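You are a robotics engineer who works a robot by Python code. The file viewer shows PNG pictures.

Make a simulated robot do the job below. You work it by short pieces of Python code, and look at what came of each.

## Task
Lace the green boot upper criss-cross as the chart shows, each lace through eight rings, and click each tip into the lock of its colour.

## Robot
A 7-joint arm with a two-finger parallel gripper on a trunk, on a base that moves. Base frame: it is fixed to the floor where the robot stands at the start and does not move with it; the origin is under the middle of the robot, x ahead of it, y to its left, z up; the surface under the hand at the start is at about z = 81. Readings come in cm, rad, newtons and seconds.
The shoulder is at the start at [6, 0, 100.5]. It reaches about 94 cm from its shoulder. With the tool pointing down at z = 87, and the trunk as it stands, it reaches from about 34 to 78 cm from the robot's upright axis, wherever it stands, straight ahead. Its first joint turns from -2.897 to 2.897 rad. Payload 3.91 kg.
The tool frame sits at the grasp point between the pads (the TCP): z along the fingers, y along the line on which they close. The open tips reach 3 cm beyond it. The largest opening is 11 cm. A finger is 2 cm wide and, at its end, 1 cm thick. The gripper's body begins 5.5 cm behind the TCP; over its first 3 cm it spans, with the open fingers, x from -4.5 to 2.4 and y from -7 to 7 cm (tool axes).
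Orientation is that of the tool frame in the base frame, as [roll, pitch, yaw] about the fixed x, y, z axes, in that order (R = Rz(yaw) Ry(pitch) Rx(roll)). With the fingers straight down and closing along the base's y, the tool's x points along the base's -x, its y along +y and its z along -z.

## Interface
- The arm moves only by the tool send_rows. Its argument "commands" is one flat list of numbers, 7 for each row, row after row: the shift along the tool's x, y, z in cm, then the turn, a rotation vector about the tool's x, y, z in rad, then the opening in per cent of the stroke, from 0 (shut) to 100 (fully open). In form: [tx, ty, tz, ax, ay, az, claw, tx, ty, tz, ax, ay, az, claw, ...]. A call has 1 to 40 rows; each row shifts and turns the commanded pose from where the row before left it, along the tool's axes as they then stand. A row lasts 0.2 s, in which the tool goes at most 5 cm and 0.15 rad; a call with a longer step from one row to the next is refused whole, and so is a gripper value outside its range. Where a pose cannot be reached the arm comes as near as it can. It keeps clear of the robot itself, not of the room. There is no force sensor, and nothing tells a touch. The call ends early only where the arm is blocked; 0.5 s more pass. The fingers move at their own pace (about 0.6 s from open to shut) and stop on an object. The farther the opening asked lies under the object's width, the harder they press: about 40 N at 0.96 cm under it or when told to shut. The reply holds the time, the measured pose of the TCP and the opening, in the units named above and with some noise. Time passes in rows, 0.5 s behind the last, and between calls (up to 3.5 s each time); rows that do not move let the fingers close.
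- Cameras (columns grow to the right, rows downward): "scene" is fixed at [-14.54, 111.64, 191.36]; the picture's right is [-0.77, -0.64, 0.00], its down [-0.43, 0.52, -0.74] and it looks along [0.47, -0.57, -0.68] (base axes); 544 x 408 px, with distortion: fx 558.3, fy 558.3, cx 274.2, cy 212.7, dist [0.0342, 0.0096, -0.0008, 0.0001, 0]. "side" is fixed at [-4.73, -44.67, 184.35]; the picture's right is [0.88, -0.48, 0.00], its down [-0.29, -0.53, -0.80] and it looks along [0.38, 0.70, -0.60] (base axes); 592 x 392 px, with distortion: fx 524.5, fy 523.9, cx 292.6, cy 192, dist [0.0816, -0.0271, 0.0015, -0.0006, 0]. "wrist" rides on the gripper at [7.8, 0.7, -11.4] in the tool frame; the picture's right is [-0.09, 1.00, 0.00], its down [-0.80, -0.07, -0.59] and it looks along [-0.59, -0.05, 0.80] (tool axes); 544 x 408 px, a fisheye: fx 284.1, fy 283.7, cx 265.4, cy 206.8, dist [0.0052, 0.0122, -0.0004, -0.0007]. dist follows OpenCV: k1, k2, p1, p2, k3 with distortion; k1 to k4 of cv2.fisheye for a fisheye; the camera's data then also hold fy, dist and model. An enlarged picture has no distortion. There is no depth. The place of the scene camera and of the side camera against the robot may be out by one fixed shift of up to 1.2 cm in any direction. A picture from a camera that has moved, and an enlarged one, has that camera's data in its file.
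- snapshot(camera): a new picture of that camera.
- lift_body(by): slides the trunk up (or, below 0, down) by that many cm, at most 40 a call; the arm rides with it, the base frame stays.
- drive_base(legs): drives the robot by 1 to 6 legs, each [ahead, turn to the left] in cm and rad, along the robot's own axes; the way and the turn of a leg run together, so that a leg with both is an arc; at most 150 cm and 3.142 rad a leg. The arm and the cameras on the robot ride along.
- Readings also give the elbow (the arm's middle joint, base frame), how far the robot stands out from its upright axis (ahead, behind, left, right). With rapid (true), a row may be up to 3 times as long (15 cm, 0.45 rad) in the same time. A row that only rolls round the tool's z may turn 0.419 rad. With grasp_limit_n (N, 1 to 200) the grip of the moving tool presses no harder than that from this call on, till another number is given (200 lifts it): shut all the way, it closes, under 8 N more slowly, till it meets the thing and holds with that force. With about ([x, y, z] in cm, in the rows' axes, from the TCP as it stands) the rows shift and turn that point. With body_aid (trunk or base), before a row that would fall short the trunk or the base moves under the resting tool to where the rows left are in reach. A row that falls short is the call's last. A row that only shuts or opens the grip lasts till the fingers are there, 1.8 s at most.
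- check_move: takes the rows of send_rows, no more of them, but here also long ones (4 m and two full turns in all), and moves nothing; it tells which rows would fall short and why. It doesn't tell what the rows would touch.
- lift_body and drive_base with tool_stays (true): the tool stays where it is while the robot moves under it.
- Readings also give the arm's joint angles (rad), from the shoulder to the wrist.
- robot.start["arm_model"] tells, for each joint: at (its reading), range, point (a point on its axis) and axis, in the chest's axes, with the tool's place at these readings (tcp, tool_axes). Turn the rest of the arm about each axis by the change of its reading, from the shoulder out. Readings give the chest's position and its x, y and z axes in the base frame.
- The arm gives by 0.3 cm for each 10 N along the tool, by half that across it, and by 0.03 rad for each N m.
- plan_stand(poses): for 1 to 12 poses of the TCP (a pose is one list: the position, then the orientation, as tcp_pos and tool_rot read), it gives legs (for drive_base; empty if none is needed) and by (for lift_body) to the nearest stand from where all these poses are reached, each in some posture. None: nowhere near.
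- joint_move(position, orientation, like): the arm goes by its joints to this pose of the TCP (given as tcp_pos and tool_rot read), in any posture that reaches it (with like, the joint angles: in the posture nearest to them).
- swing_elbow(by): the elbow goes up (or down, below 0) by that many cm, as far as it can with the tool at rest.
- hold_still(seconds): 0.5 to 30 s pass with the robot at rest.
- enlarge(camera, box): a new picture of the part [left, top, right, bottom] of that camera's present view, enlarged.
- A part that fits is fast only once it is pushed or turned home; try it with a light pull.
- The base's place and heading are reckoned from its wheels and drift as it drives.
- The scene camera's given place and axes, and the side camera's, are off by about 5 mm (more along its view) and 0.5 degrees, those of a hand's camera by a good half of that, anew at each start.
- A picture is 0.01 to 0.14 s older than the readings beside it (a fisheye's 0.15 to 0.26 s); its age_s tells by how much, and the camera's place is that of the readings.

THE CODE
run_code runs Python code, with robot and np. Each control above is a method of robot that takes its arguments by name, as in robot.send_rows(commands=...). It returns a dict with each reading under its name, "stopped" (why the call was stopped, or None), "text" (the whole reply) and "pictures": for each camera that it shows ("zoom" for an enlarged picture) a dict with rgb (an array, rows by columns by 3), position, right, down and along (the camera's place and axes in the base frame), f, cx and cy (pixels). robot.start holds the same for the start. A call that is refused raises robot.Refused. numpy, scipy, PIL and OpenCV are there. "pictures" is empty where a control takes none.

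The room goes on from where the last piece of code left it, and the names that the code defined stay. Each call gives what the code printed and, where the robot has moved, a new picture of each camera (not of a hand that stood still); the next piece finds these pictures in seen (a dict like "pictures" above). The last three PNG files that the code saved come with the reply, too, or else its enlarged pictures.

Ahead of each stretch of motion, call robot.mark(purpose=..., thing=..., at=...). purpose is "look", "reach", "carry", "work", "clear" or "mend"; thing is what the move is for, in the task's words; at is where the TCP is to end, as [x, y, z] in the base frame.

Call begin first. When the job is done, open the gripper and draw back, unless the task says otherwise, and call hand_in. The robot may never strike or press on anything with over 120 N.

Request:
begin()

```text
The code runs in /workdir/runs/start0.
t: 0.0
tcp_pos: [28.82, 34.92, 105.62]
tool_rot: [3.141, 0.0, -3.141]
width: 11.01
joint angles: [-0.881, 0.126, 0.122, 1.888, -0.017, 1.127, 1.011]
elbow: [10.94, 6.88, 137.8]
trunk travel left (down, up): [-45.0, 16.0]
robot x, y, heading: [-0.21, 0.09, 0.001]
stands out: [34.2, 25.0, 42.0, 25.8]
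chest position: [-0.02, -0.02, 100.46]
chest axes: [[1.0, 0.0, 0.0], [0.0, 1.0, -0.0002], [0.0, 0.0002, 1.0]]
at 0 s; pictures: scene, wrist, side
```

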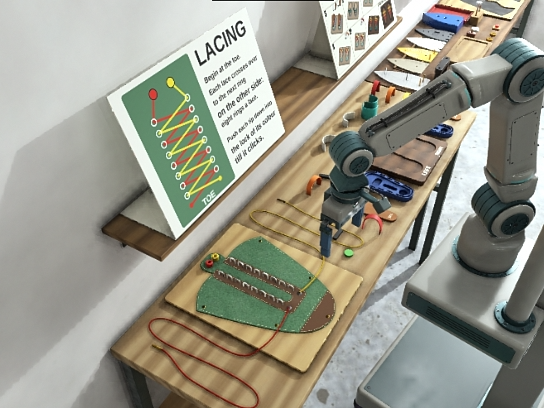

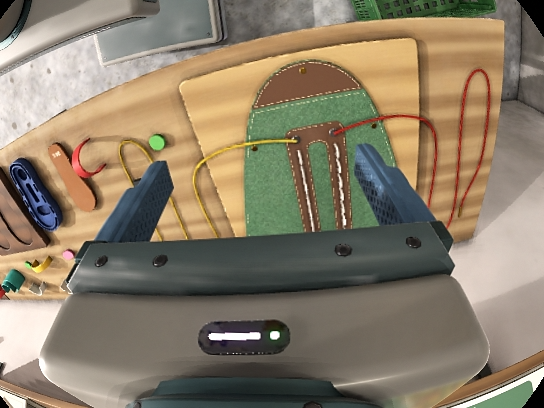

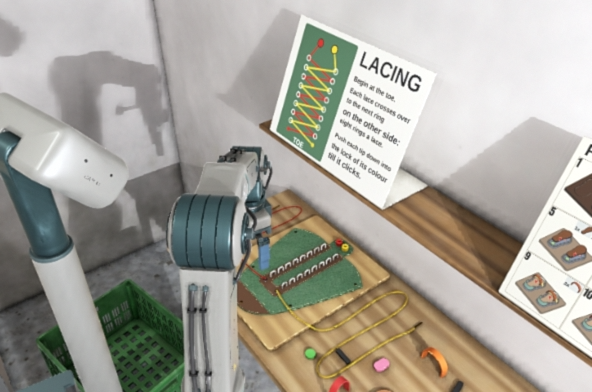

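```python
import json
from PIL import Image
print({k:v for k,v in robot.start.items() if k not in('pictures','text')})
for k,p in robot.start['pictures'].items(): print(k,{a:b for a,b in p.items() if a!='rgb'})
r=robot.enlarge(camera='scene',box=[110,10,300,240])
r=robot.enlarge(camera='scene',box=[180,220,350,350])
r=robot.enlarge(camera='side',box=[240,210,380,320])
print(r.keys(), {a:b for a,b in r['pictures']['zoom'].items() if a!='rgb'}, r['pictures']['zoom']['rgb'].shape)
```

```text
{'stopped': None, 't': 0.0, 'tcp_pos': [28.82, 34.92, 105.62], 'tool_rot': [3.141, 0.0, -3.141], 'width': 11.01, 'joint angles': [-0.881, 0.126, 0.122, 1.888, -0.017, 1.127, 1.011], 'elbow': [10.94, 6.88, 137.8], 'trunk travel left (down, up)': [-45.0, 16.0], 'robot x, y, heading': [-0.21, 0.09, 0.001], 'stands out': [34.2, 25.0, 42.0, 25.8], 'chest position': [-0.02, -0.02, 100.46], 'chest axes': [[1.0, 0.0, 0.0], [0.0, 1.0, -0.0002], [0.0, 0.0002, 1.0]], 'arm_model': {'at': [-0.88157, 0.12584, 0.12252, 1.88862, -0.01693, 1.12818, 1.01055], 'range': [[-2.86234, 2.86234], [-1.46608, 2.05949], [-2.56563, 2.56563], [0.03491, 2.56563], [-2.86234, 2.86234], [-2.00713, 2.00713], [-3.00197, 3.00197]], 'point': [[6.0, -0.02, -15.99], [6.0, -0.02, 0.01], [6.91, 1.08, 11.32], [11.04, 6.82, 37.24], [17.33, 16.73, 35.86], [28.76, 34.95, 25.66], [28.76, 34.95, 18.66]], 'axis': [[0.0, 0.0002, -1.0], [-0.7718, 0.6359, 0.0001], [0.0798, 0.0967, 0.9921], [-0.8431, 0.5375, 0.0154], [0.4802, 0.7655, -0.4282], [-0.8471, 0.5315, 0.0001], [0.0, 0.0002, -1.0]], 'slides': [False, False, False, False, False, False, False], 'tcp': [28.76, 34.96, 5.16], 'tool_axes': [[-1.0, 0.0001, 0.0], [0.0001, 1.0, 0.0002], [0.0, 0.0002, -1.0]]}}
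scene {'position': array([-14.54, 111.64, 191.36]), 'right': array([-0.7716, -0.6361,  0.    ]), 'down': array([-0.4306,  0.5223, -0.7361]), 'along': array([ 0.4682, -0.568 , -0.6769]), 'f': 558.3, 'cx': 274.2, 'cy': 212.7, 'fy': 558.3, 'dist': array([ 0.0342,  0.0096, -0.0008,  0.0001,  0.    ]), 'model': 'radial', 'age_s': 0.093}
wrist {'position': array([ 21.02,  35.67, 116.98]), 'right': array([ 8.860e-02,  9.961e-01, -6.000e-04]), 'down': array([ 0.8011, -0.0708,  0.5944]), 'along': array([ 0.592 , -0.0531, -0.8042]), 'f': 284.1, 'cx': 265.4, 'cy': 206.8, 'fy': 283.7, 'dist': array([ 0.0052,  0.0122, -0.0004, -0.0007]), 'model': 'fisheye', 'age_s': 0.221}
side {'position': array([ -4.73, -44.67, 184.35]), 'right': array([ 0.8773, -0.4799,  0.    ]), 'down': array([-0.2881, -0.5267, -0.7998]), 'along': array([ 0.3838,  0.7017, -0.6003]), 'f': 524.5, 'cx': 292.6, 'cy': 192.0, 'fy': 523.9, 'dist': array([ 0.0816, -0.0271,  0.0015, -0.0006,  0.    ]), 'model': 'radial', 'age_s': 0.052}
dict_keys(['stopped', 'text', '3.59 times; it has an f, cx and cy of its own', 'pictures']) {'position': array([ -4.73, -44.67, 184.35]), 'right': array([ 0.8773, -0.4799,  0.    ]), 'down': array([-0.2881, -0.5267, -0.7998]), 'along': array([ 0.3838,  0.7017, -0.6003]), 'f': 1881.2, 'cx': 233.7, 'cy': -64.6, 'age_s': 0.052} (393, 592, 3)
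at 0 s; pictures: 002_zoom.png, 003_zoom.png, 004_zoom.png
```

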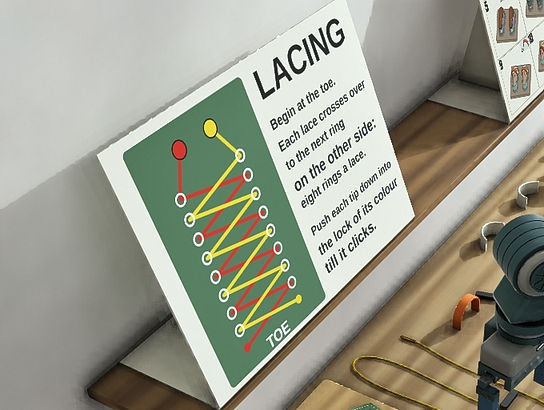

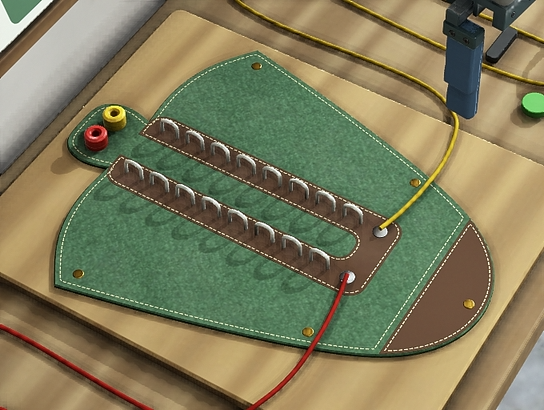

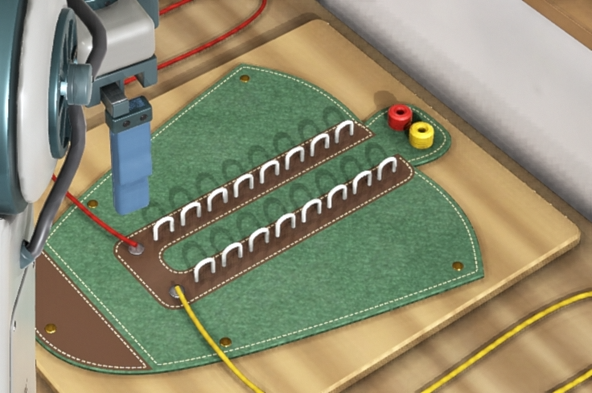

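```python
import cv2, os
Z={}
def zoom(cam,box,name=None):
    r=robot.enlarge(camera=cam,box=box); p=r['pictures']['zoom']
    if name: Z[name]=p
    return p
def save(img,name):
    Image.fromarray(np.ascontiguousarray(img)).save(name)
def up(p,s=2):
    return cv2.resize(p['rgb'],None,fx=s,fy=s,interpolation=cv2.INTER_CUBIC)
a=zoom('scene',[195,245,305,325],'sc_boot'); save(up(a),'a.png')
b=zoom('side',[260,228,360,298],'sd_boot'); save(up(b),'b.png')
c=zoom('wrist',[265,100,375,240],'wr_boot'); save(up(c),'c.png')
for k in Z: print(k,{a:b for a,b in Z[k].items() if a!='rgb'},Z[k]['rgb'].shape)
```

```text
sc_boot {'position': array([-14.54, 111.64, 191.36]), 'right': array([-0.7716, -0.6361,  0.    ]), 'down': array([-0.4306,  0.5223, -0.7361]), 'along': array([ 0.4682, -0.568 , -0.6769]), 'f': 2762.1, 'cx': 391.6, 'cy': -152.7, 'age_s': 0.093} (410, 544, 3)
sd_boot {'position': array([ -4.73, -44.67, 184.35]), 'right': array([ 0.8773, -0.4799,  0.    ]), 'down': array([-0.2881, -0.5267, -0.7998]), 'along': array([ 0.3838,  0.7017, -0.6003]), 'f': 2952.4, 'cx': 198.1, 'cy': -202.6, 'age_s': 0.052} (393, 592, 3)
wr_boot {'position': array([ 21.02,  35.67, 116.98]), 'right': array([ 8.860e-02,  9.961e-01, -6.000e-04]), 'down': array([ 0.8011, -0.0708,  0.5944]), 'along': array([ 0.592 , -0.0531, -0.8042]), 'f': 1007.9, 'cx': 57.4, 'cy': 419.4, 'age_s': 0.221} (544, 544, 3)
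at 0 s; pictures: a.png, b.png, c.png
```

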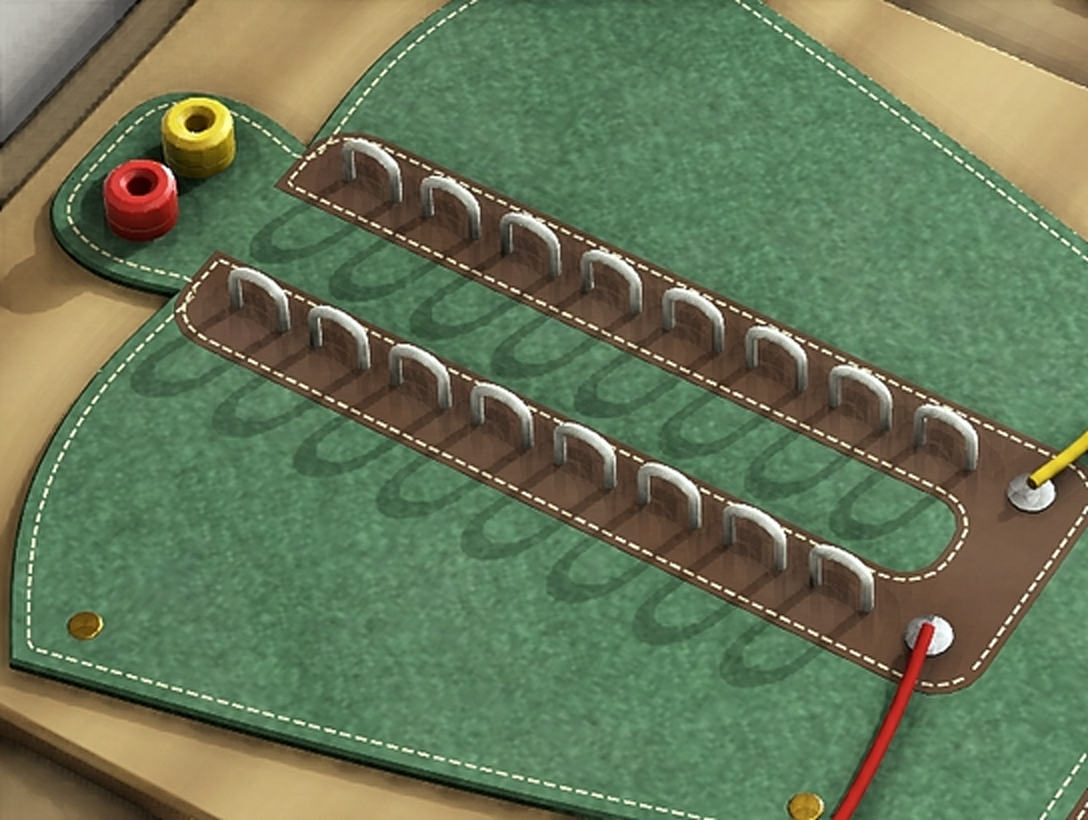

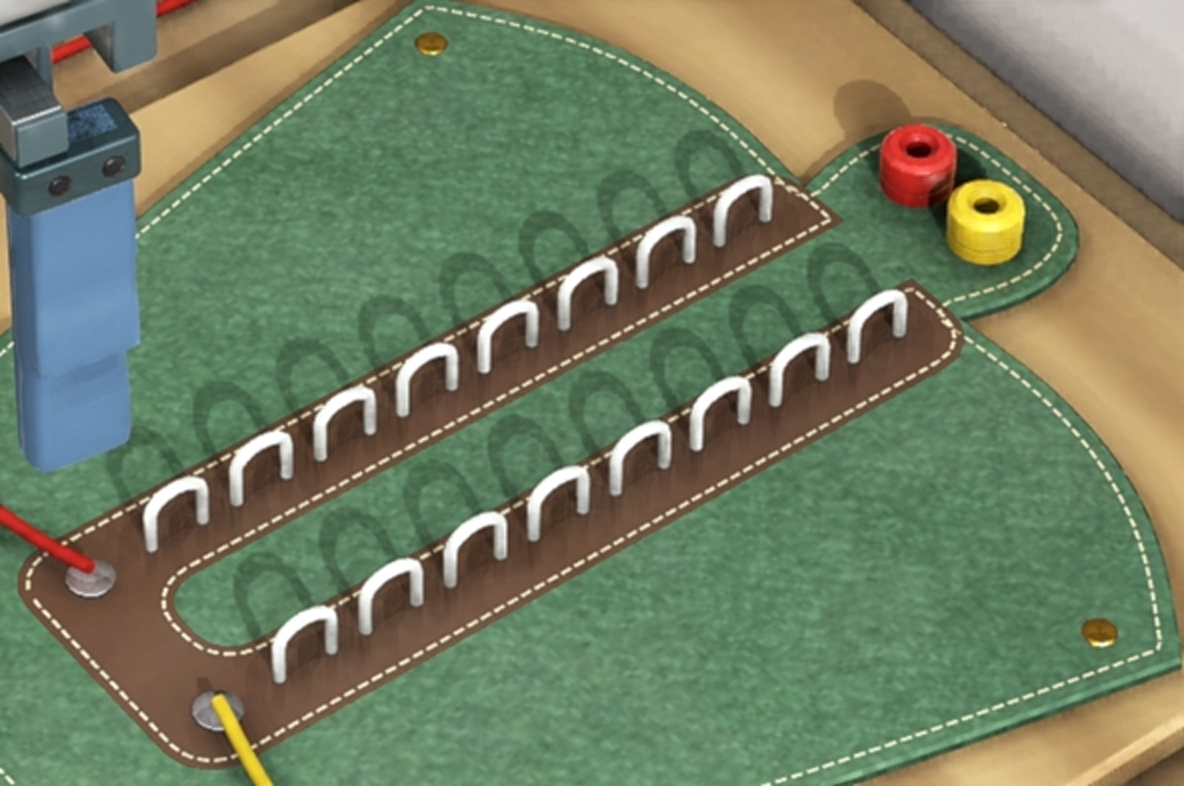

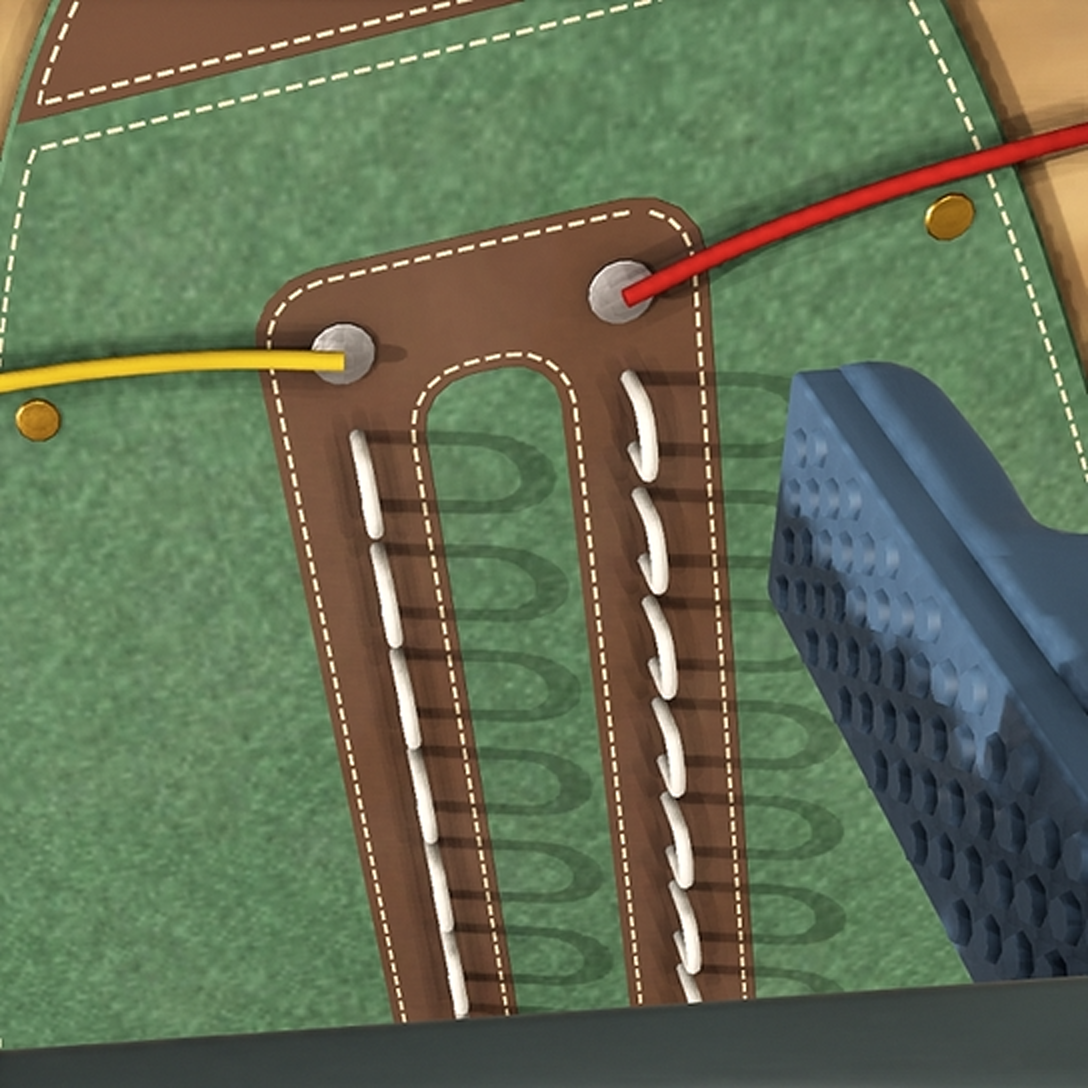

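```python
a=zoom('scene',[135,325,205,375],'sc_red'); save(up(a),'a.png')
b=zoom('side',[370,295,450,350],'sd_yel'); save(up(b),'b.png')
c=zoom('scene',[100,180,400,408],'sc_all'); save(up(c),'c.png')
```

```text
at 0 s; pictures: a.png, b.png, c.png
```

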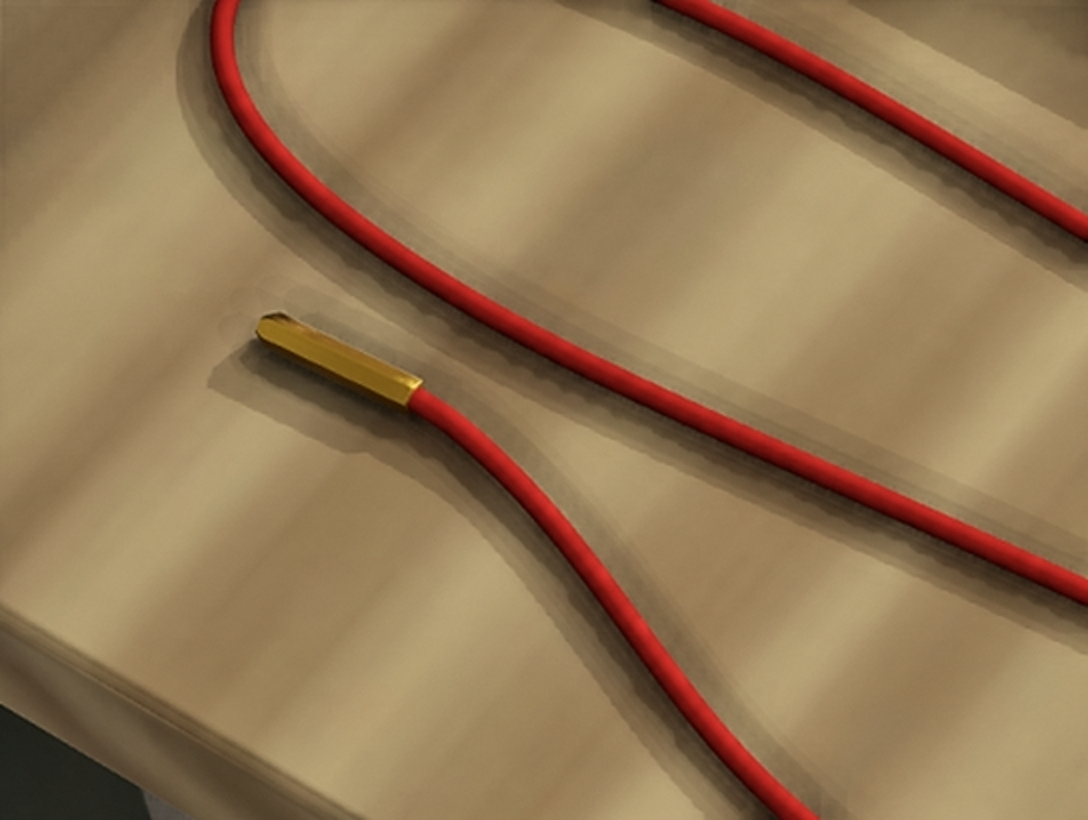

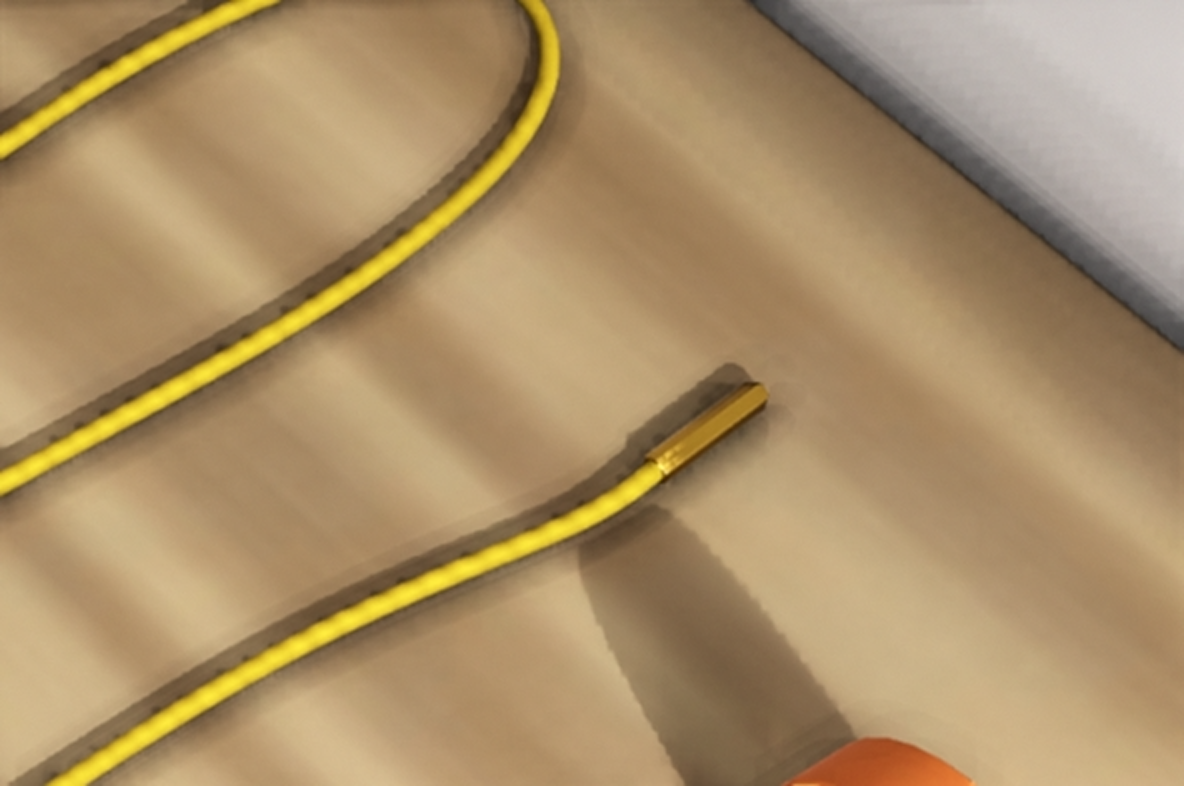

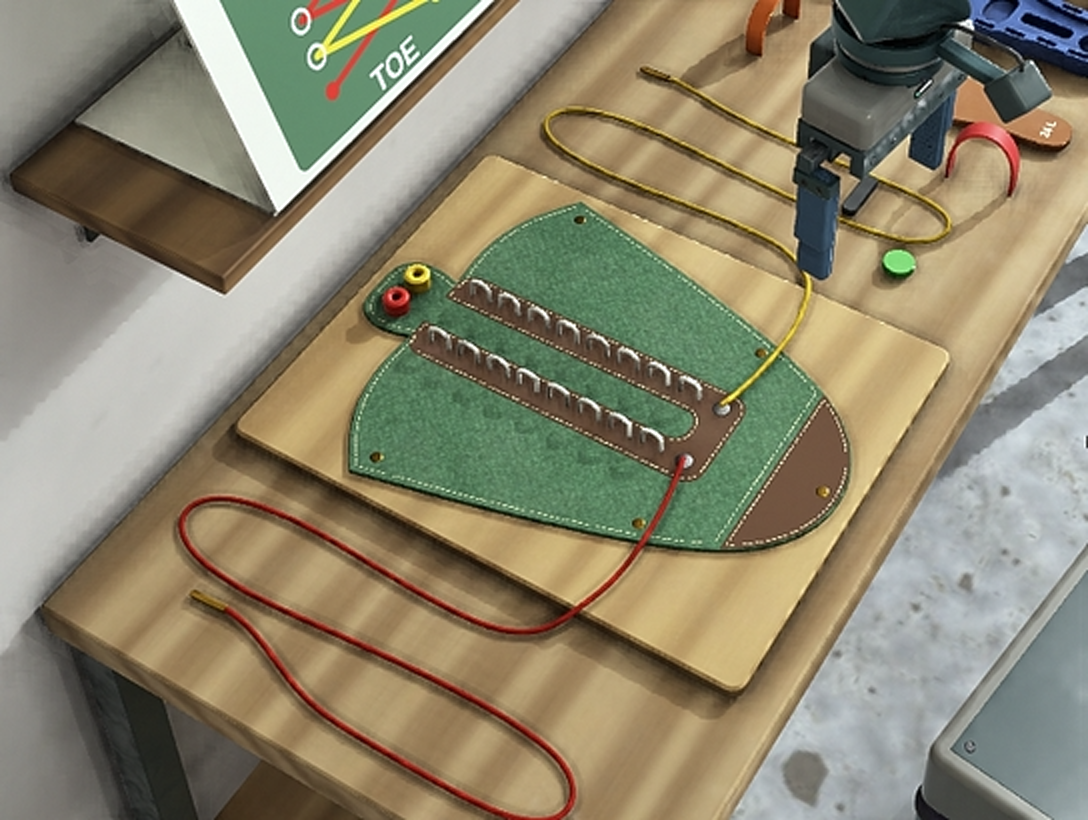

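```python
a=zoom('scene',[255,180,335,240],'sc_yel'); save(up(a),'a.png')
b=zoom('wrist',[420,150,500,250],'wr_red'); save(up(b),'b.png')
c=zoom('side',[275,25,355,160],'sd_chart'); save(up(c),'c.png')
```

```text
at 0 s; pictures: a.png, b.png, c.png
```

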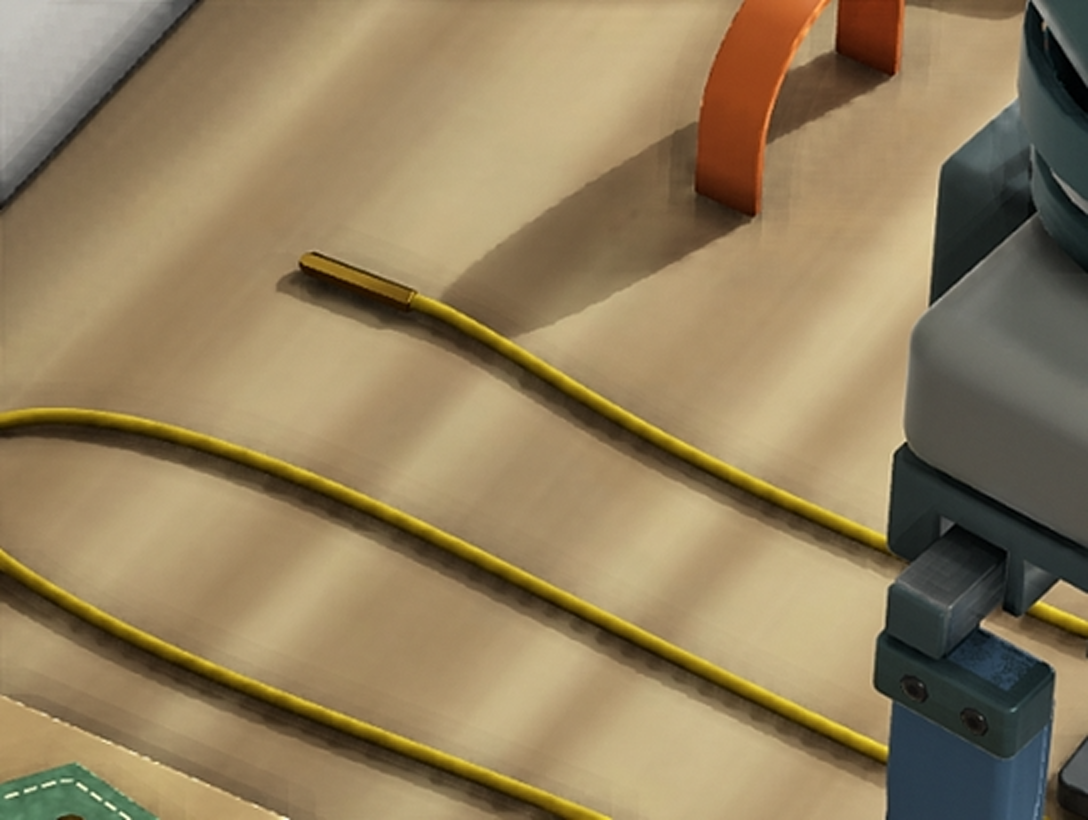

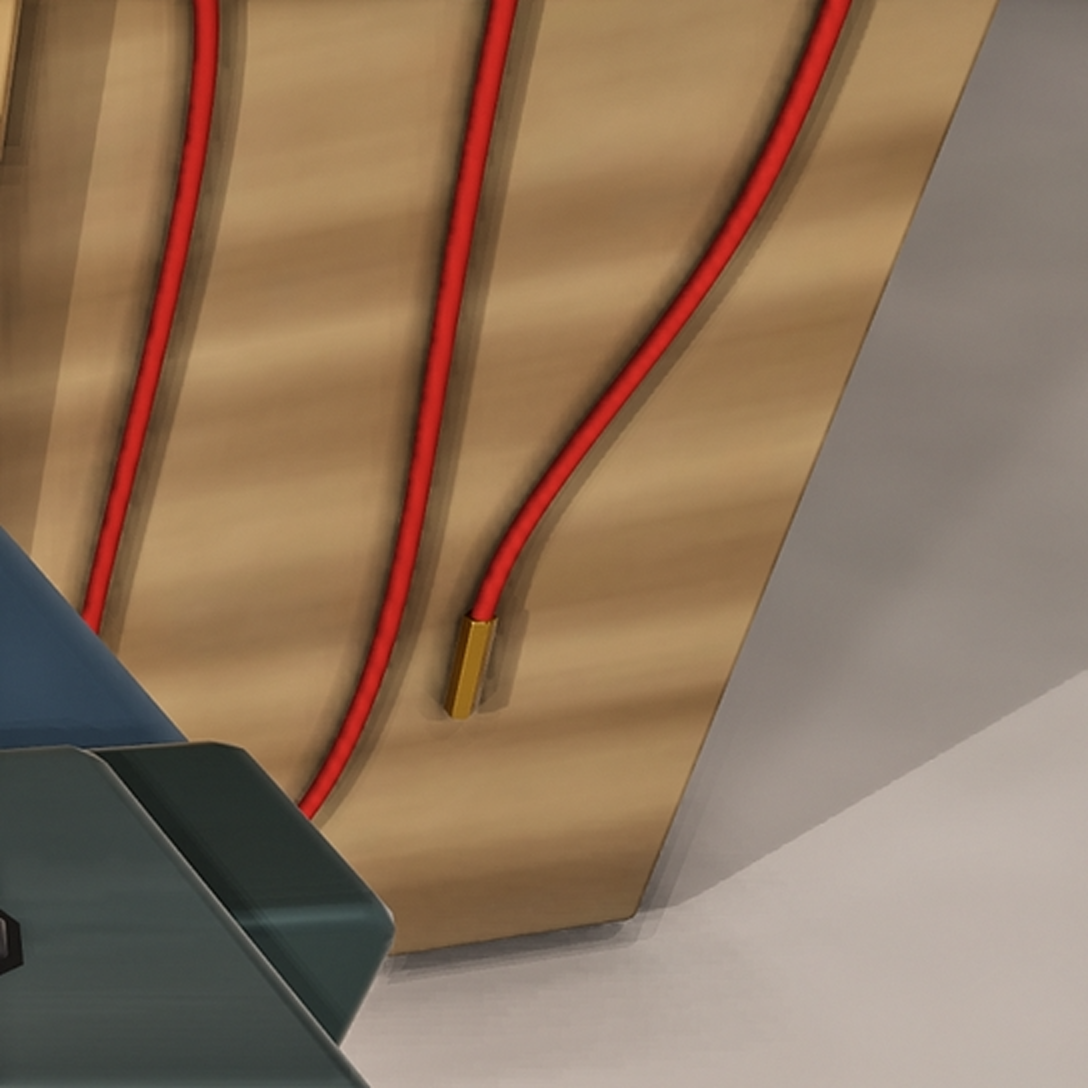

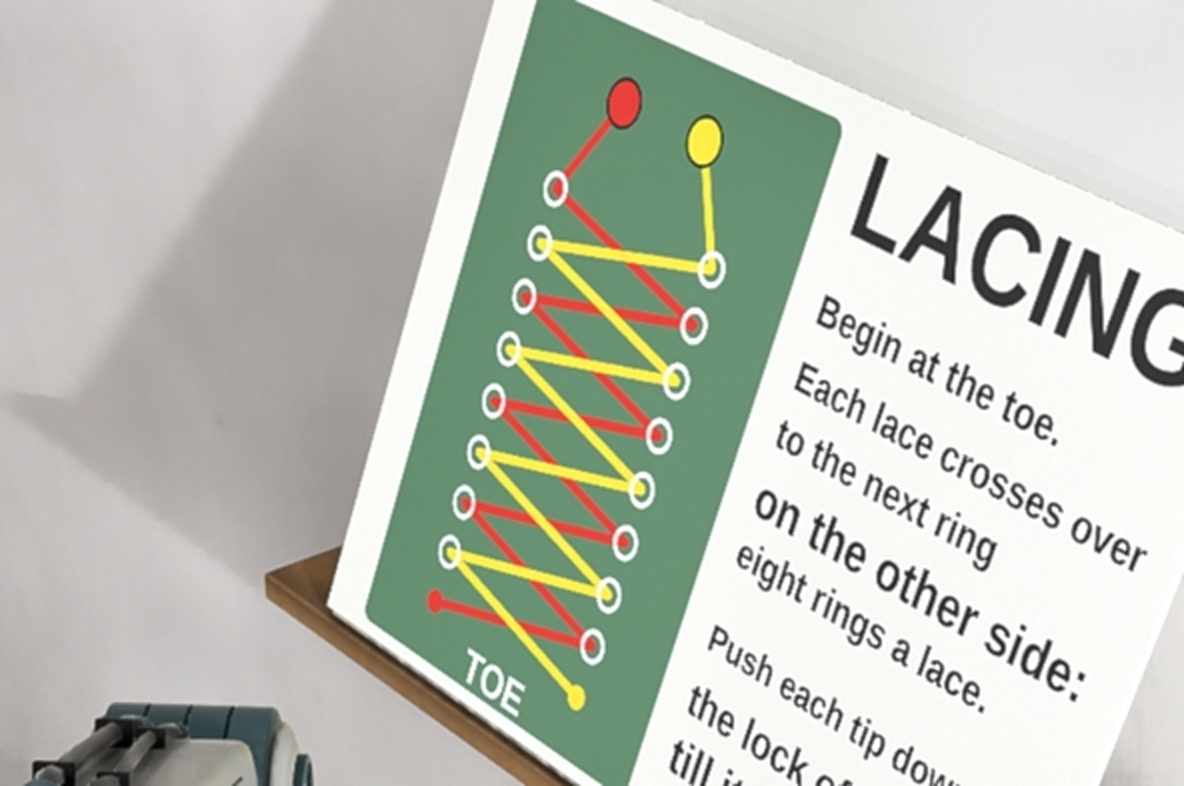

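```python
np.set_printoptions(precision=2,suppress=True,linewidth=150)
def ray(p,uv,s=2):
    u=(uv[0]+0.5)/s-0.5; v=(uv[1]+0.5)/s-0.5
    d=p['along']+p['right']*(u-p['cx'])/p['f']+p['down']*(v-p['cy'])/p['f']
    return np.array(p['position'],float),d/np.linalg.norm(d)
def tri(rays):
    A=np.zeros((3,3));b=np.zeros(3)
    for o,d in rays:
        M=np.eye(3)-np.outer(d,d);A+=M;b+=M@o
    x=np.linalg.solve(A,b)
    return x,[float(np.linalg.norm(np.cross(x-o,d))) for o,d in rays]
def onz(r,z):
    o,d=r; return o+d*(z-o[2])/d[2]
sc=dict(ra=(929,636),ya=(1031,493),rl=(140,181),yl=(198,119),riv=(85,625))
sd=dict(ra=(91,578),ya=(218,710),rl=(918,147),yl=(986,205),riv=(431,43))
for i,(a,b) in enumerate(zip([(867,610),(779,568),(694,526),(609,486),(526,446),(444,407),(363,368),(283,330)],[(151,549),(237,503),(321,458),(403,414),(484,371),(564,328),(643,286),(720,245)])): sc['L%d'%(i+1)]=a; sd['L%d'%(i+1)]=b
for i,(a,b) in enumerate(zip([(971,468),(885,428),(801,389),(718,350),(635,312),(554,275),(474,238),(395,201)],[(280,680),(366,632),(450,585),(534,539),(616,493),(696,448),(775,404),(854,360)])): sc['R%d'%(i+1)]=a; sd['R%d'%(i+1)]=b
wr=dict(ra=(620,291),ya=(343,353),L1=(627,374),L2=(638,492),L3=(648,601),L4=(658,703),L5=(667,798),L6=(676,887),R1=(356,433))
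for k in sc:
    rs=[ray(Z['sc_boot'],sc[k]),ray(Z['sd_boot'],sd[k])]
    x,e=tri(rs); s=''
    if k in wr:
        x3,e3=tri(rs+[ray(Z['wr_boot'],wr[k])]); s=(x3,np.array(e3),onz(ray(Z['wr_boot'],wr[k]),x[2]))
    print(k,x,np.array(e),s)
print('yel tip',tri([ray(Z['sc_yel'],(303,261)),ray(Z['sd_yel'],(762,391))]),tri([ray(Z['sc_yel'],(413,299)),ray(Z['sd_yel'],(656,467))]))
print('red tip',tri([ray(Z['sc_red'],(262,324)),ray(Z['wr_red'],(459,714))]),tri([ray(Z['sc_red'],(416,394)),ray(Z['wr_red'],(482,620))]))
```

```text
ra [36.01 44.33 82.33] [0.32 0.32] (array([35.84, 43.99, 82.14]), array([0.62, 0.33, 0.69]), array([35.23, 43.4 , 82.33]))
ya [36.77 39.2  82.35] [0.35 0.35] (array([36.55, 38.91, 82.23]), array([0.66, 0.26, 0.65]), array([35.96, 38.47, 82.35]))
rl [60.6  46.65 83.55] [0.4 0.4] 
yl [60.97 44.06 83.51] [0.42 0.42] 
riv [52.3  57.27 82.27] [0.3 0.3] 
L1 [37.74 44.6  82.2 ] [0.33 0.33] (array([37.56, 44.26, 81.98]), array([0.64, 0.34, 0.72]), array([36.89, 43.65, 82.2 ]))
L2 [40.24 44.98 82.2 ] [0.34 0.34] (array([40.07, 44.64, 81.93]), array([0.65, 0.36, 0.74]), array([39.32, 44.01, 82.2 ]))
L3 [42.71 45.33 82.22] [0.34 0.34] (array([42.55, 45.  , 81.92]), array([0.66, 0.37, 0.75]), array([41.72, 44.35, 82.22]))
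L4 [45.19 45.71 82.2 ] [0.36 0.36] (array([45.05, 45.39, 81.87]), array([0.66, 0.39, 0.75]), array([44.15, 44.72, 82.2 ]))
L5 [47.66 46.07 82.2 ] [0.36 0.36] (array([47.54, 45.76, 81.84]), array([0.67, 0.4 , 0.74]), array([46.57, 45.08, 82.2 ]))
L6 [50.13 46.44 82.19] [0.36 0.36] (array([50.04, 46.14, 81.82]), array([0.65, 0.41, 0.74]), array([49.  , 45.45, 82.19]))
L7 [52.62 46.8  82.19] [0.36 0.36] 
L8 [55.09 47.17 82.18] [0.36 0.36] 
R1 [38.5  39.44 82.22] [0.35 0.35] (array([38.28, 39.14, 82.07]), array([0.66, 0.27, 0.68]), array([37.61, 38.68, 82.22]))
R2 [40.98 39.82 82.22] [0.36 0.36] 
R3 [43.44 40.19 82.23] [0.37 0.37] 
R4 [45.92 40.54 82.22] [0.37 0.37] 
R5 [48.41 40.93 82.22] [0.38 0.38] 
R6 [50.88 41.31 82.21] [0.38 0.38] 
R7 [53.35 41.68 82.21] [0.39 0.39] 
R8 [55.84 42.04 82.21] [0.38 0.38] 
yel tip (array([64.06, 14.31, 81.29]), [0.5392689439396421, 0.5392689439396304]) (array([61.35, 13.84, 81.39]), [0.5346976816309807, 0.5346976816309752])
red tip (array([55.12, 71.66, 79.74]), [0.5443197427656145, 0.5443197427656077]) (array([52.39, 71.03, 79.85]), [0.49546275509286447, 0.4954627550928766])
at 0 s; pictures: none, as the robot has not moved
```

```python
import time
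S0=robot.start['pictures']
save(up(S0['scene'],2),'a.png'); save(up(S0['side'],2),'b.png'); save(up(S0['wrist'],2),'c.png')
```

```text
at 0 s; pictures: a.png, b.png, c.png
```

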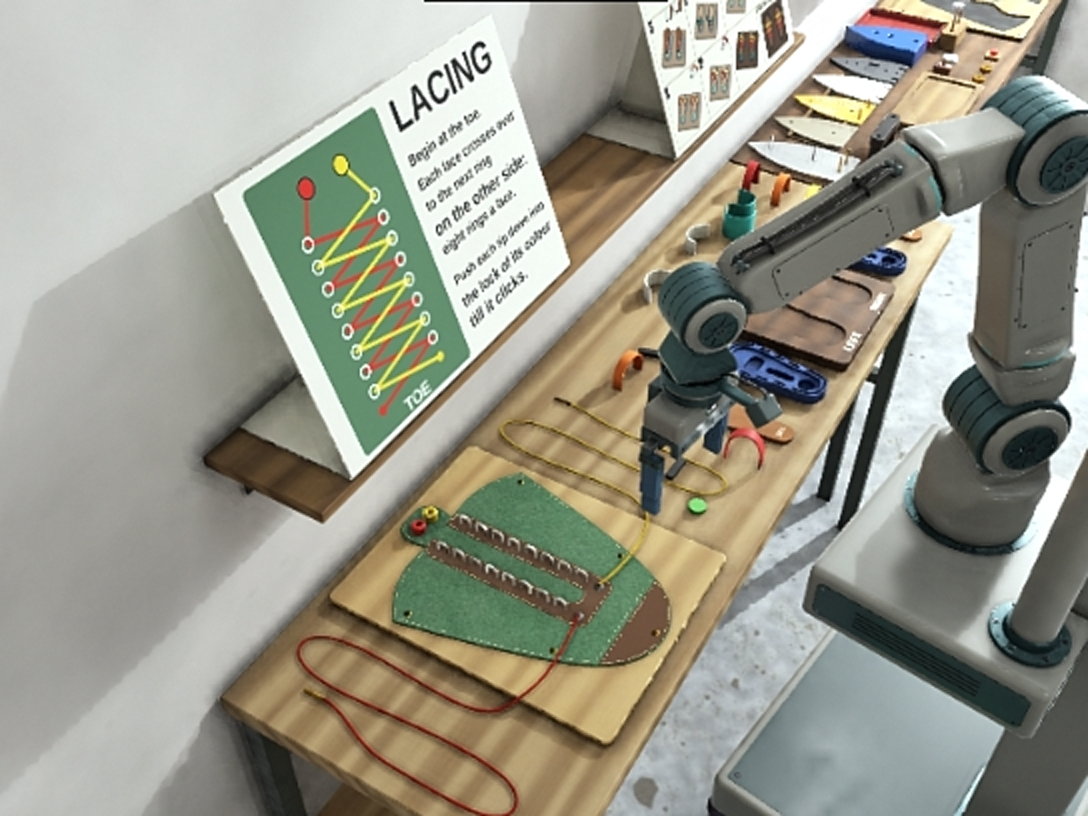

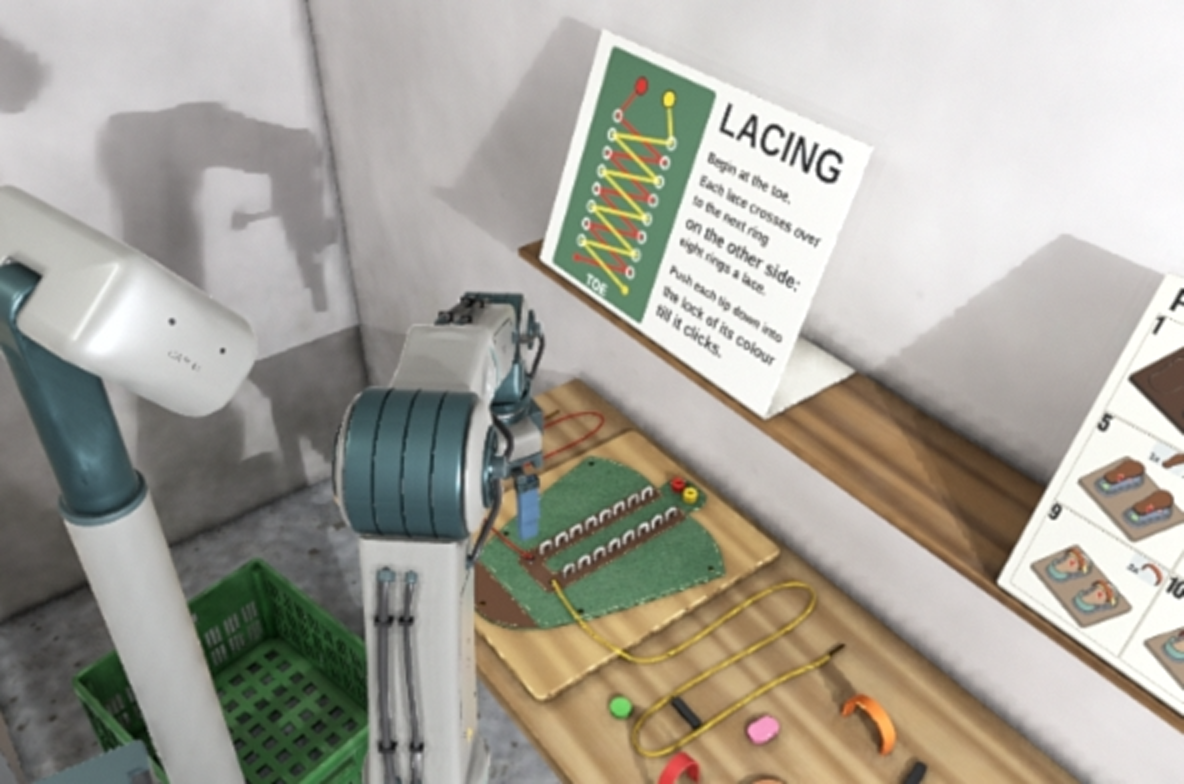

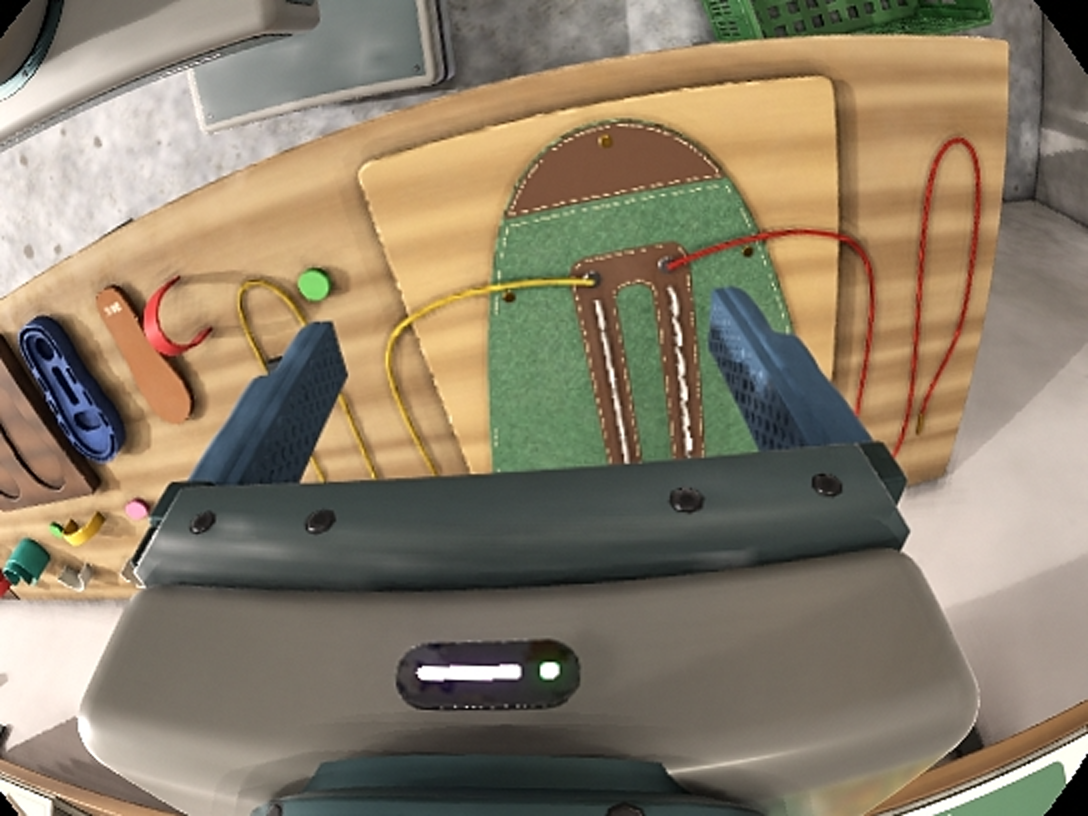

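```python
from scipy.spatial.transform import Rotation as Rot
def proj(p,X):
    X=np.asarray(X,float); sh=X.shape[:-1]; X=X.reshape(-1,3)-p['position']
    c=np.stack([X@p['right'],X@p['down'],X@p['along']],1)
    f=p['f']; fy=p.get('fy',f); m=p.get('model')
    if m=='fisheye':
        r=np.hypot(c[:,0],c[:,1]); th=np.arctan2(r,c[:,2]); k=p['dist']
        td=th*(1+k[0]*th**2+k[1]*th**4+k[2]*th**6+k[3]*th**8); x=c[:,0]/np.maximum(r,1e-9)*td; y=c[:,1]/np.maximum(r,1e-9)*td
    else:
        x=c[:,0]/c[:,2]; y=c[:,1]/c[:,2]
        if m=='radial':
            k1,k2,p1,p2,k3=p['dist']; r2=x*x+y*y; g=1+k1*r2+k2*r2**2+k3*r2**3
            x,y=x*g+2*p1*x*y+p2*(r2+2*x*x),y*g+p1*(r2+2*y*y)+2*p2*x*y
    return np.stack([f*x+p['cx'],fy*y+p['cy']],1).reshape(sh+(2,))
def ray(p,uv,s=2):
    u=(uv[0]+0.5)/s-0.5; v=(uv[1]+0.5)/s-0.5
    f=p['f']; fy=p.get('fy',f); m=p.get('model')
    x=(u-p['cx'])/f; y=(v-p['cy'])/fy
    if m=='fisheye':
        td=np.hypot(x,y); th=td; k=p['dist']
        for _ in range(20): th=td/(1+k[0]*th**2+k[1]*th**4+k[2]*th**6+k[3]*th**8)
        c=np.array([x/td*np.sin(th),y/td*np.sin(th),np.cos(th)])
    else:
        if m=='radial':
            x,y=cv2.undistortPoints(np.array([[[x,y]]]),np.eye(3),p['dist'])[0,0]
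        c=np.array([x,y,1.])
    d=p['right']*c[0]+p['down']*c[1]+p['along']*c[2]
    return np.array(p['position'],float),d/np.linalg.norm(d)
def topview(p,x0,x1,y0,y1,z,k=10,grid=10):
    xs=np.arange(x1,x0,-1/k); ys=np.arange(y1,y0,-1/k)
    Y,X=np.meshgrid(ys,xs); uv=proj(p,np.stack([X,Y,np.full_like(X,z)],-1)).astype(np.float32)
    im=cv2.remap(p['rgb'],uv[...,0],uv[...,1],cv2.INTER_CUBIC)
    if grid:
        for x in np.arange(np.ceil(x0/grid)*grid,x1,grid):
            r=int((x1-x)*k); cv2.line(im,(0,r),(12,r),(255,255,255),1); cv2.putText(im,'%g'%x,(14,r+4),0,0.4,(255,255,255),1)
            for y in np.arange(np.ceil(y0/grid)*grid,y1,grid): cv2.drawMarker(im,(int((y1-y)*k),r),(0,255,255),cv2.MARKER_CROSS,5)
        for y in np.arange(np.ceil(y0/grid)*grid,y1,grid):
            c=int((y1-y)*k); cv2.putText(im,'%g'%y,(c-8,14),0,0.4,(255,255,255),1)
    return im
save(topview(S0['scene'],10,80,-20,90,81),'a.png'); save(topview(S0['side'],10,80,-20,90,81),'b.png'); save(topview(S0['wrist'],10,80,-20,90,81),'c.png')
for n,a,b in [('chart bl',(351,479),(541,258)),('chart br',(569,264),(765,417)),('chart tl',(215,193),(603,30)),('chart tr',(491,14),(873,148)),('shelf corner',(323,514),(519,248))]:
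    print(n,tri([ray(S0['scene'],a),ray(S0['side'],b)]))
red=[(577,618),(565,645),(545,678),(520,702),(495,709),(460,703),(420,683),(380,658),(345,641),(320,637),(303,643),(299,655),(310,672),(340,692),(390,716),(440,738),(480,758),(507,778),(516,798),(510,813),(490,818),(450,805),(400,780),(362,748),(340,716),(323,698),(307,690)]
P=np.array([onz(ray(S0['scene'],q),81) for q in red]); print(np.linalg.norm(np.diff(P,axis=0),axis=1).sum(),P[-2:])
```

```text
chart bl (array([ 48.62,  65.  , 114.14]), [0.1770167267465837, 0.17701672674656113])
chart br (array([ 54.73,  23.36, 114.22]), [0.4623726244123461, 0.4623726244123599])
chart tl (array([ 58.53,  66.32, 142.33]), [0.30719103574997414, 0.30719103574996676])
chart tr (array([ 64.75,  24.82, 142.32]), [0.5045509926652413, 0.5045509926652408])
shelf corner (array([ 47.59,  69.59, 113.66]), [0.19879849334739705, 0.19879849334739486])
109.19276920246035 [[52.41 71.31 81.  ]
 [54.66 71.75 81.  ]]
at 0 s; pictures: a.png, b.png, c.png
```

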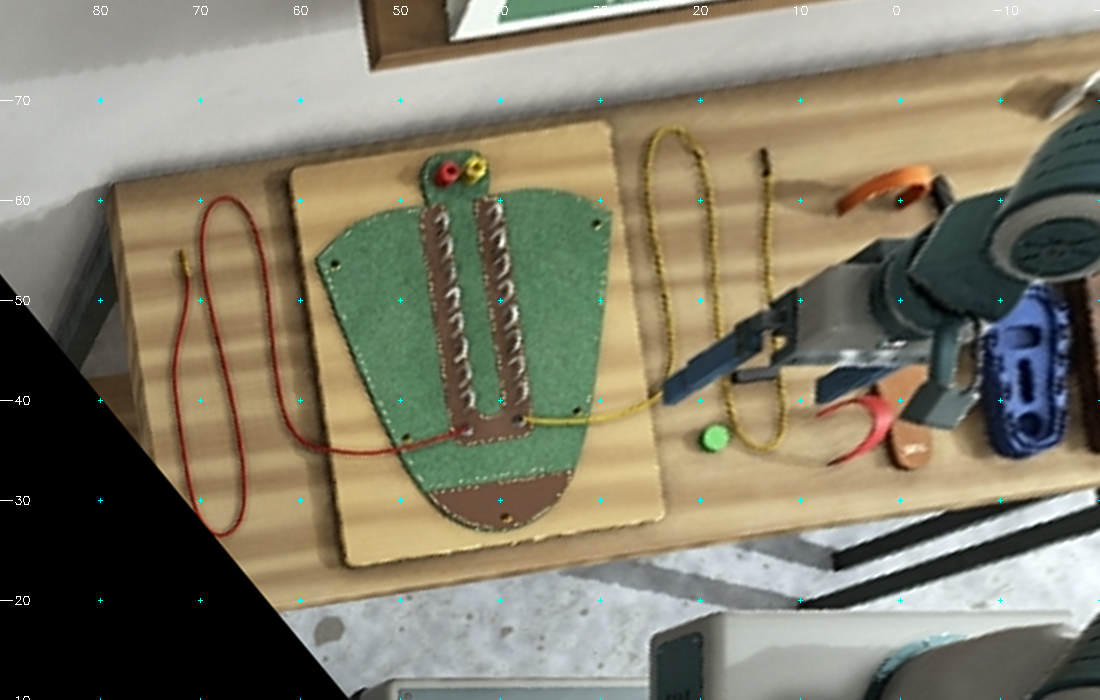

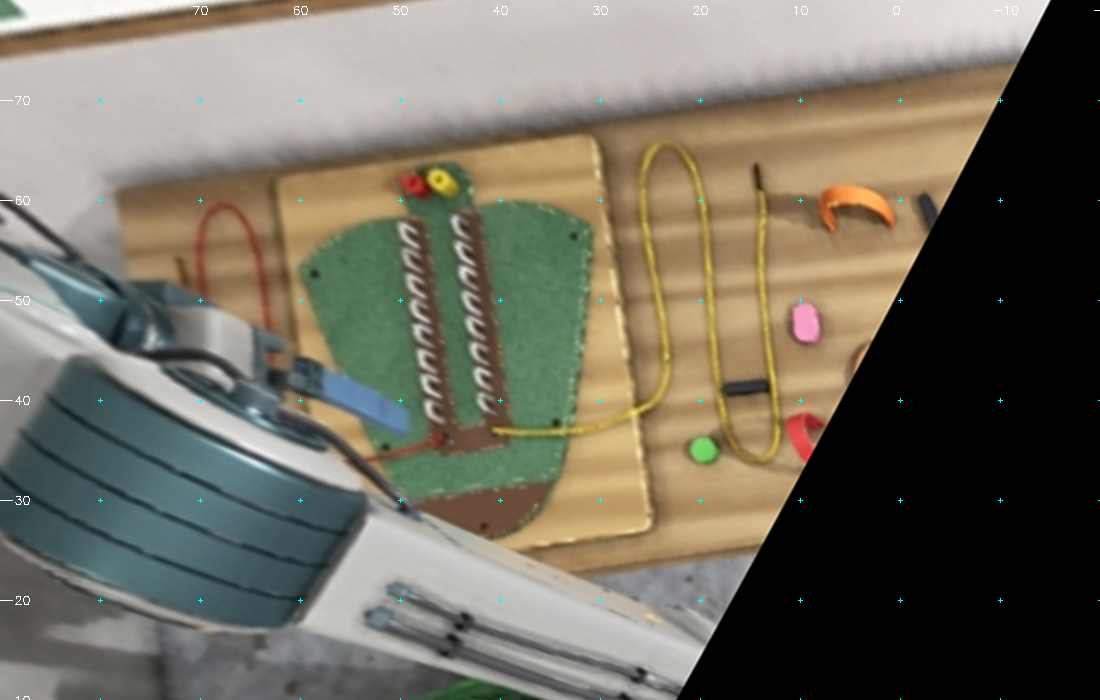

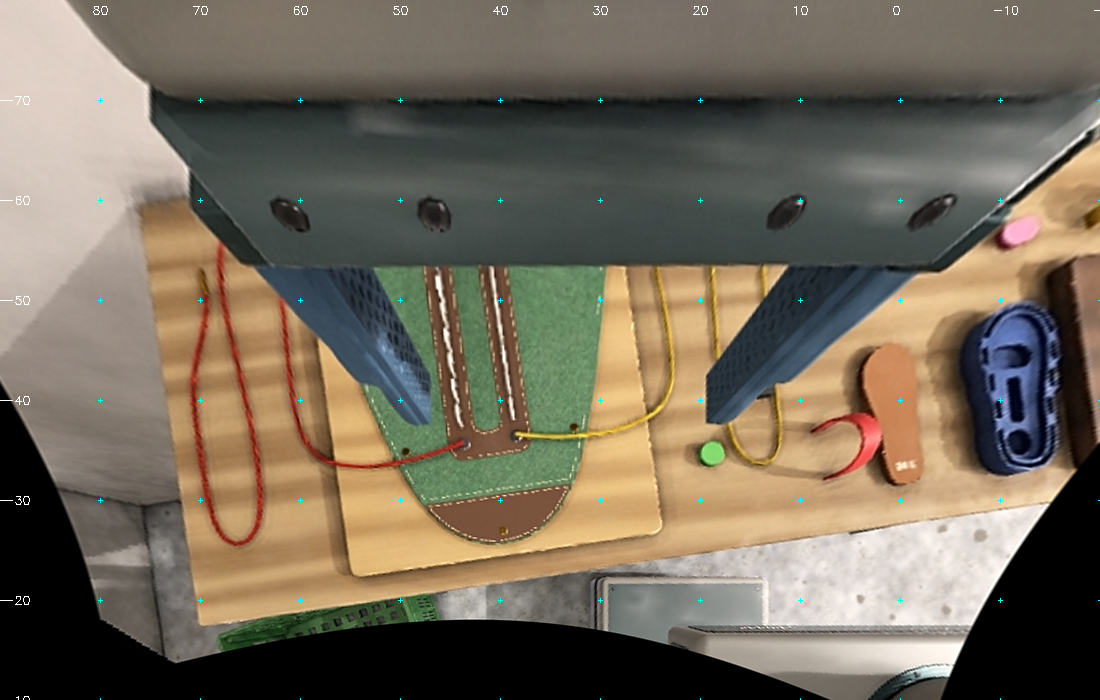

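```python
a=zoom('scene',[300,110,420,270],'sc_hand'); save(up(a),'a.png')
b=zoom('scene',[95,205,195,270],'sc_shelf'); save(up(b),'b.png')
c=zoom('side',[190,110,310,280],'sd_hand'); save(up(c),'c.png')
for n,q in [('crate1',(77,673)),('crate2',(257,560))]:
    for z in (20,30): print(n,z,onz(ray(S0['side'],q),z))
for q in [(715,40),(990,22)]:
    for z in (0,20,30): print('crate wr',z,onz(ray(S0['wrist'],q),z))
for q in [(205,130),(437,82),(452,75)]:
    for z in (10,20,30): print('base wr',z,onz(ray(S0['wrist'],q),z))
print('base corner',tri([ray(S0['wrist'],(420,69)),ray(S0['scene'],(736,773))]))
print('wall corner',onz(ray(S0['wrist'],(1035,200)),0), onz(ray(S0['side'],(0,625)),0),onz(ray(S0['side'],(325,483)),0))
print(robot.plan_stand(poses=[[53.5,71,84,3.141,0,-3.0],[62.7,14,84,3.141,0,-3.0],[60.6,46,88,3.141,0,-3.0]])['text'])
```

```text
crate1 20 [-26.75 114.11  20.  ]
crate1 30 [-25.41 104.45  30.  ]
crate2 20 [  9.65 126.53  20.  ]
crate2 30 [  8.78 116.12  30.  ]
crate wr 0 [19.5  71.82  0.  ]
crate wr 20 [19.76 65.64 20.  ]
crate wr 30 [19.89 62.55 30.  ]
crate wr 0 [  6.15 141.2    0.  ]
crate wr 20 [  8.7  123.16  20.  ]
crate wr 30 [  9.97 114.14  30.  ]
base wr 10 [ 23.92 -29.84  10.  ]
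base wr 20 [ 23.65 -23.72  20.  ]
base wr 30 [ 23.38 -17.6   30.  ]
base wr 10 [24.66 18.36 10.  ]
base wr 20 [24.32 19.98 20.  ]
base wr 30 [23.98 21.6  30.  ]
base wr 10 [23.75 21.21 10.  ]
base wr 20 [23.5  22.56 20.  ]
base wr 30 [23.24 23.91 30.  ]
base corner (array([22.04, 19.43, 28.97]), [0.4745845104878741, 0.4745845104878778])
wall corner [ 48.65 166.86   0.  ] [-42.04 155.39   0.  ] [ 33.58 165.93   0.  ]
legs: [[0.0, 0.983], [27.04, 0.0], [0.0, -0.983]]
by: 10.0
at 0 s; pictures: scene, wrist, side, a.png, b.png, c.png
```

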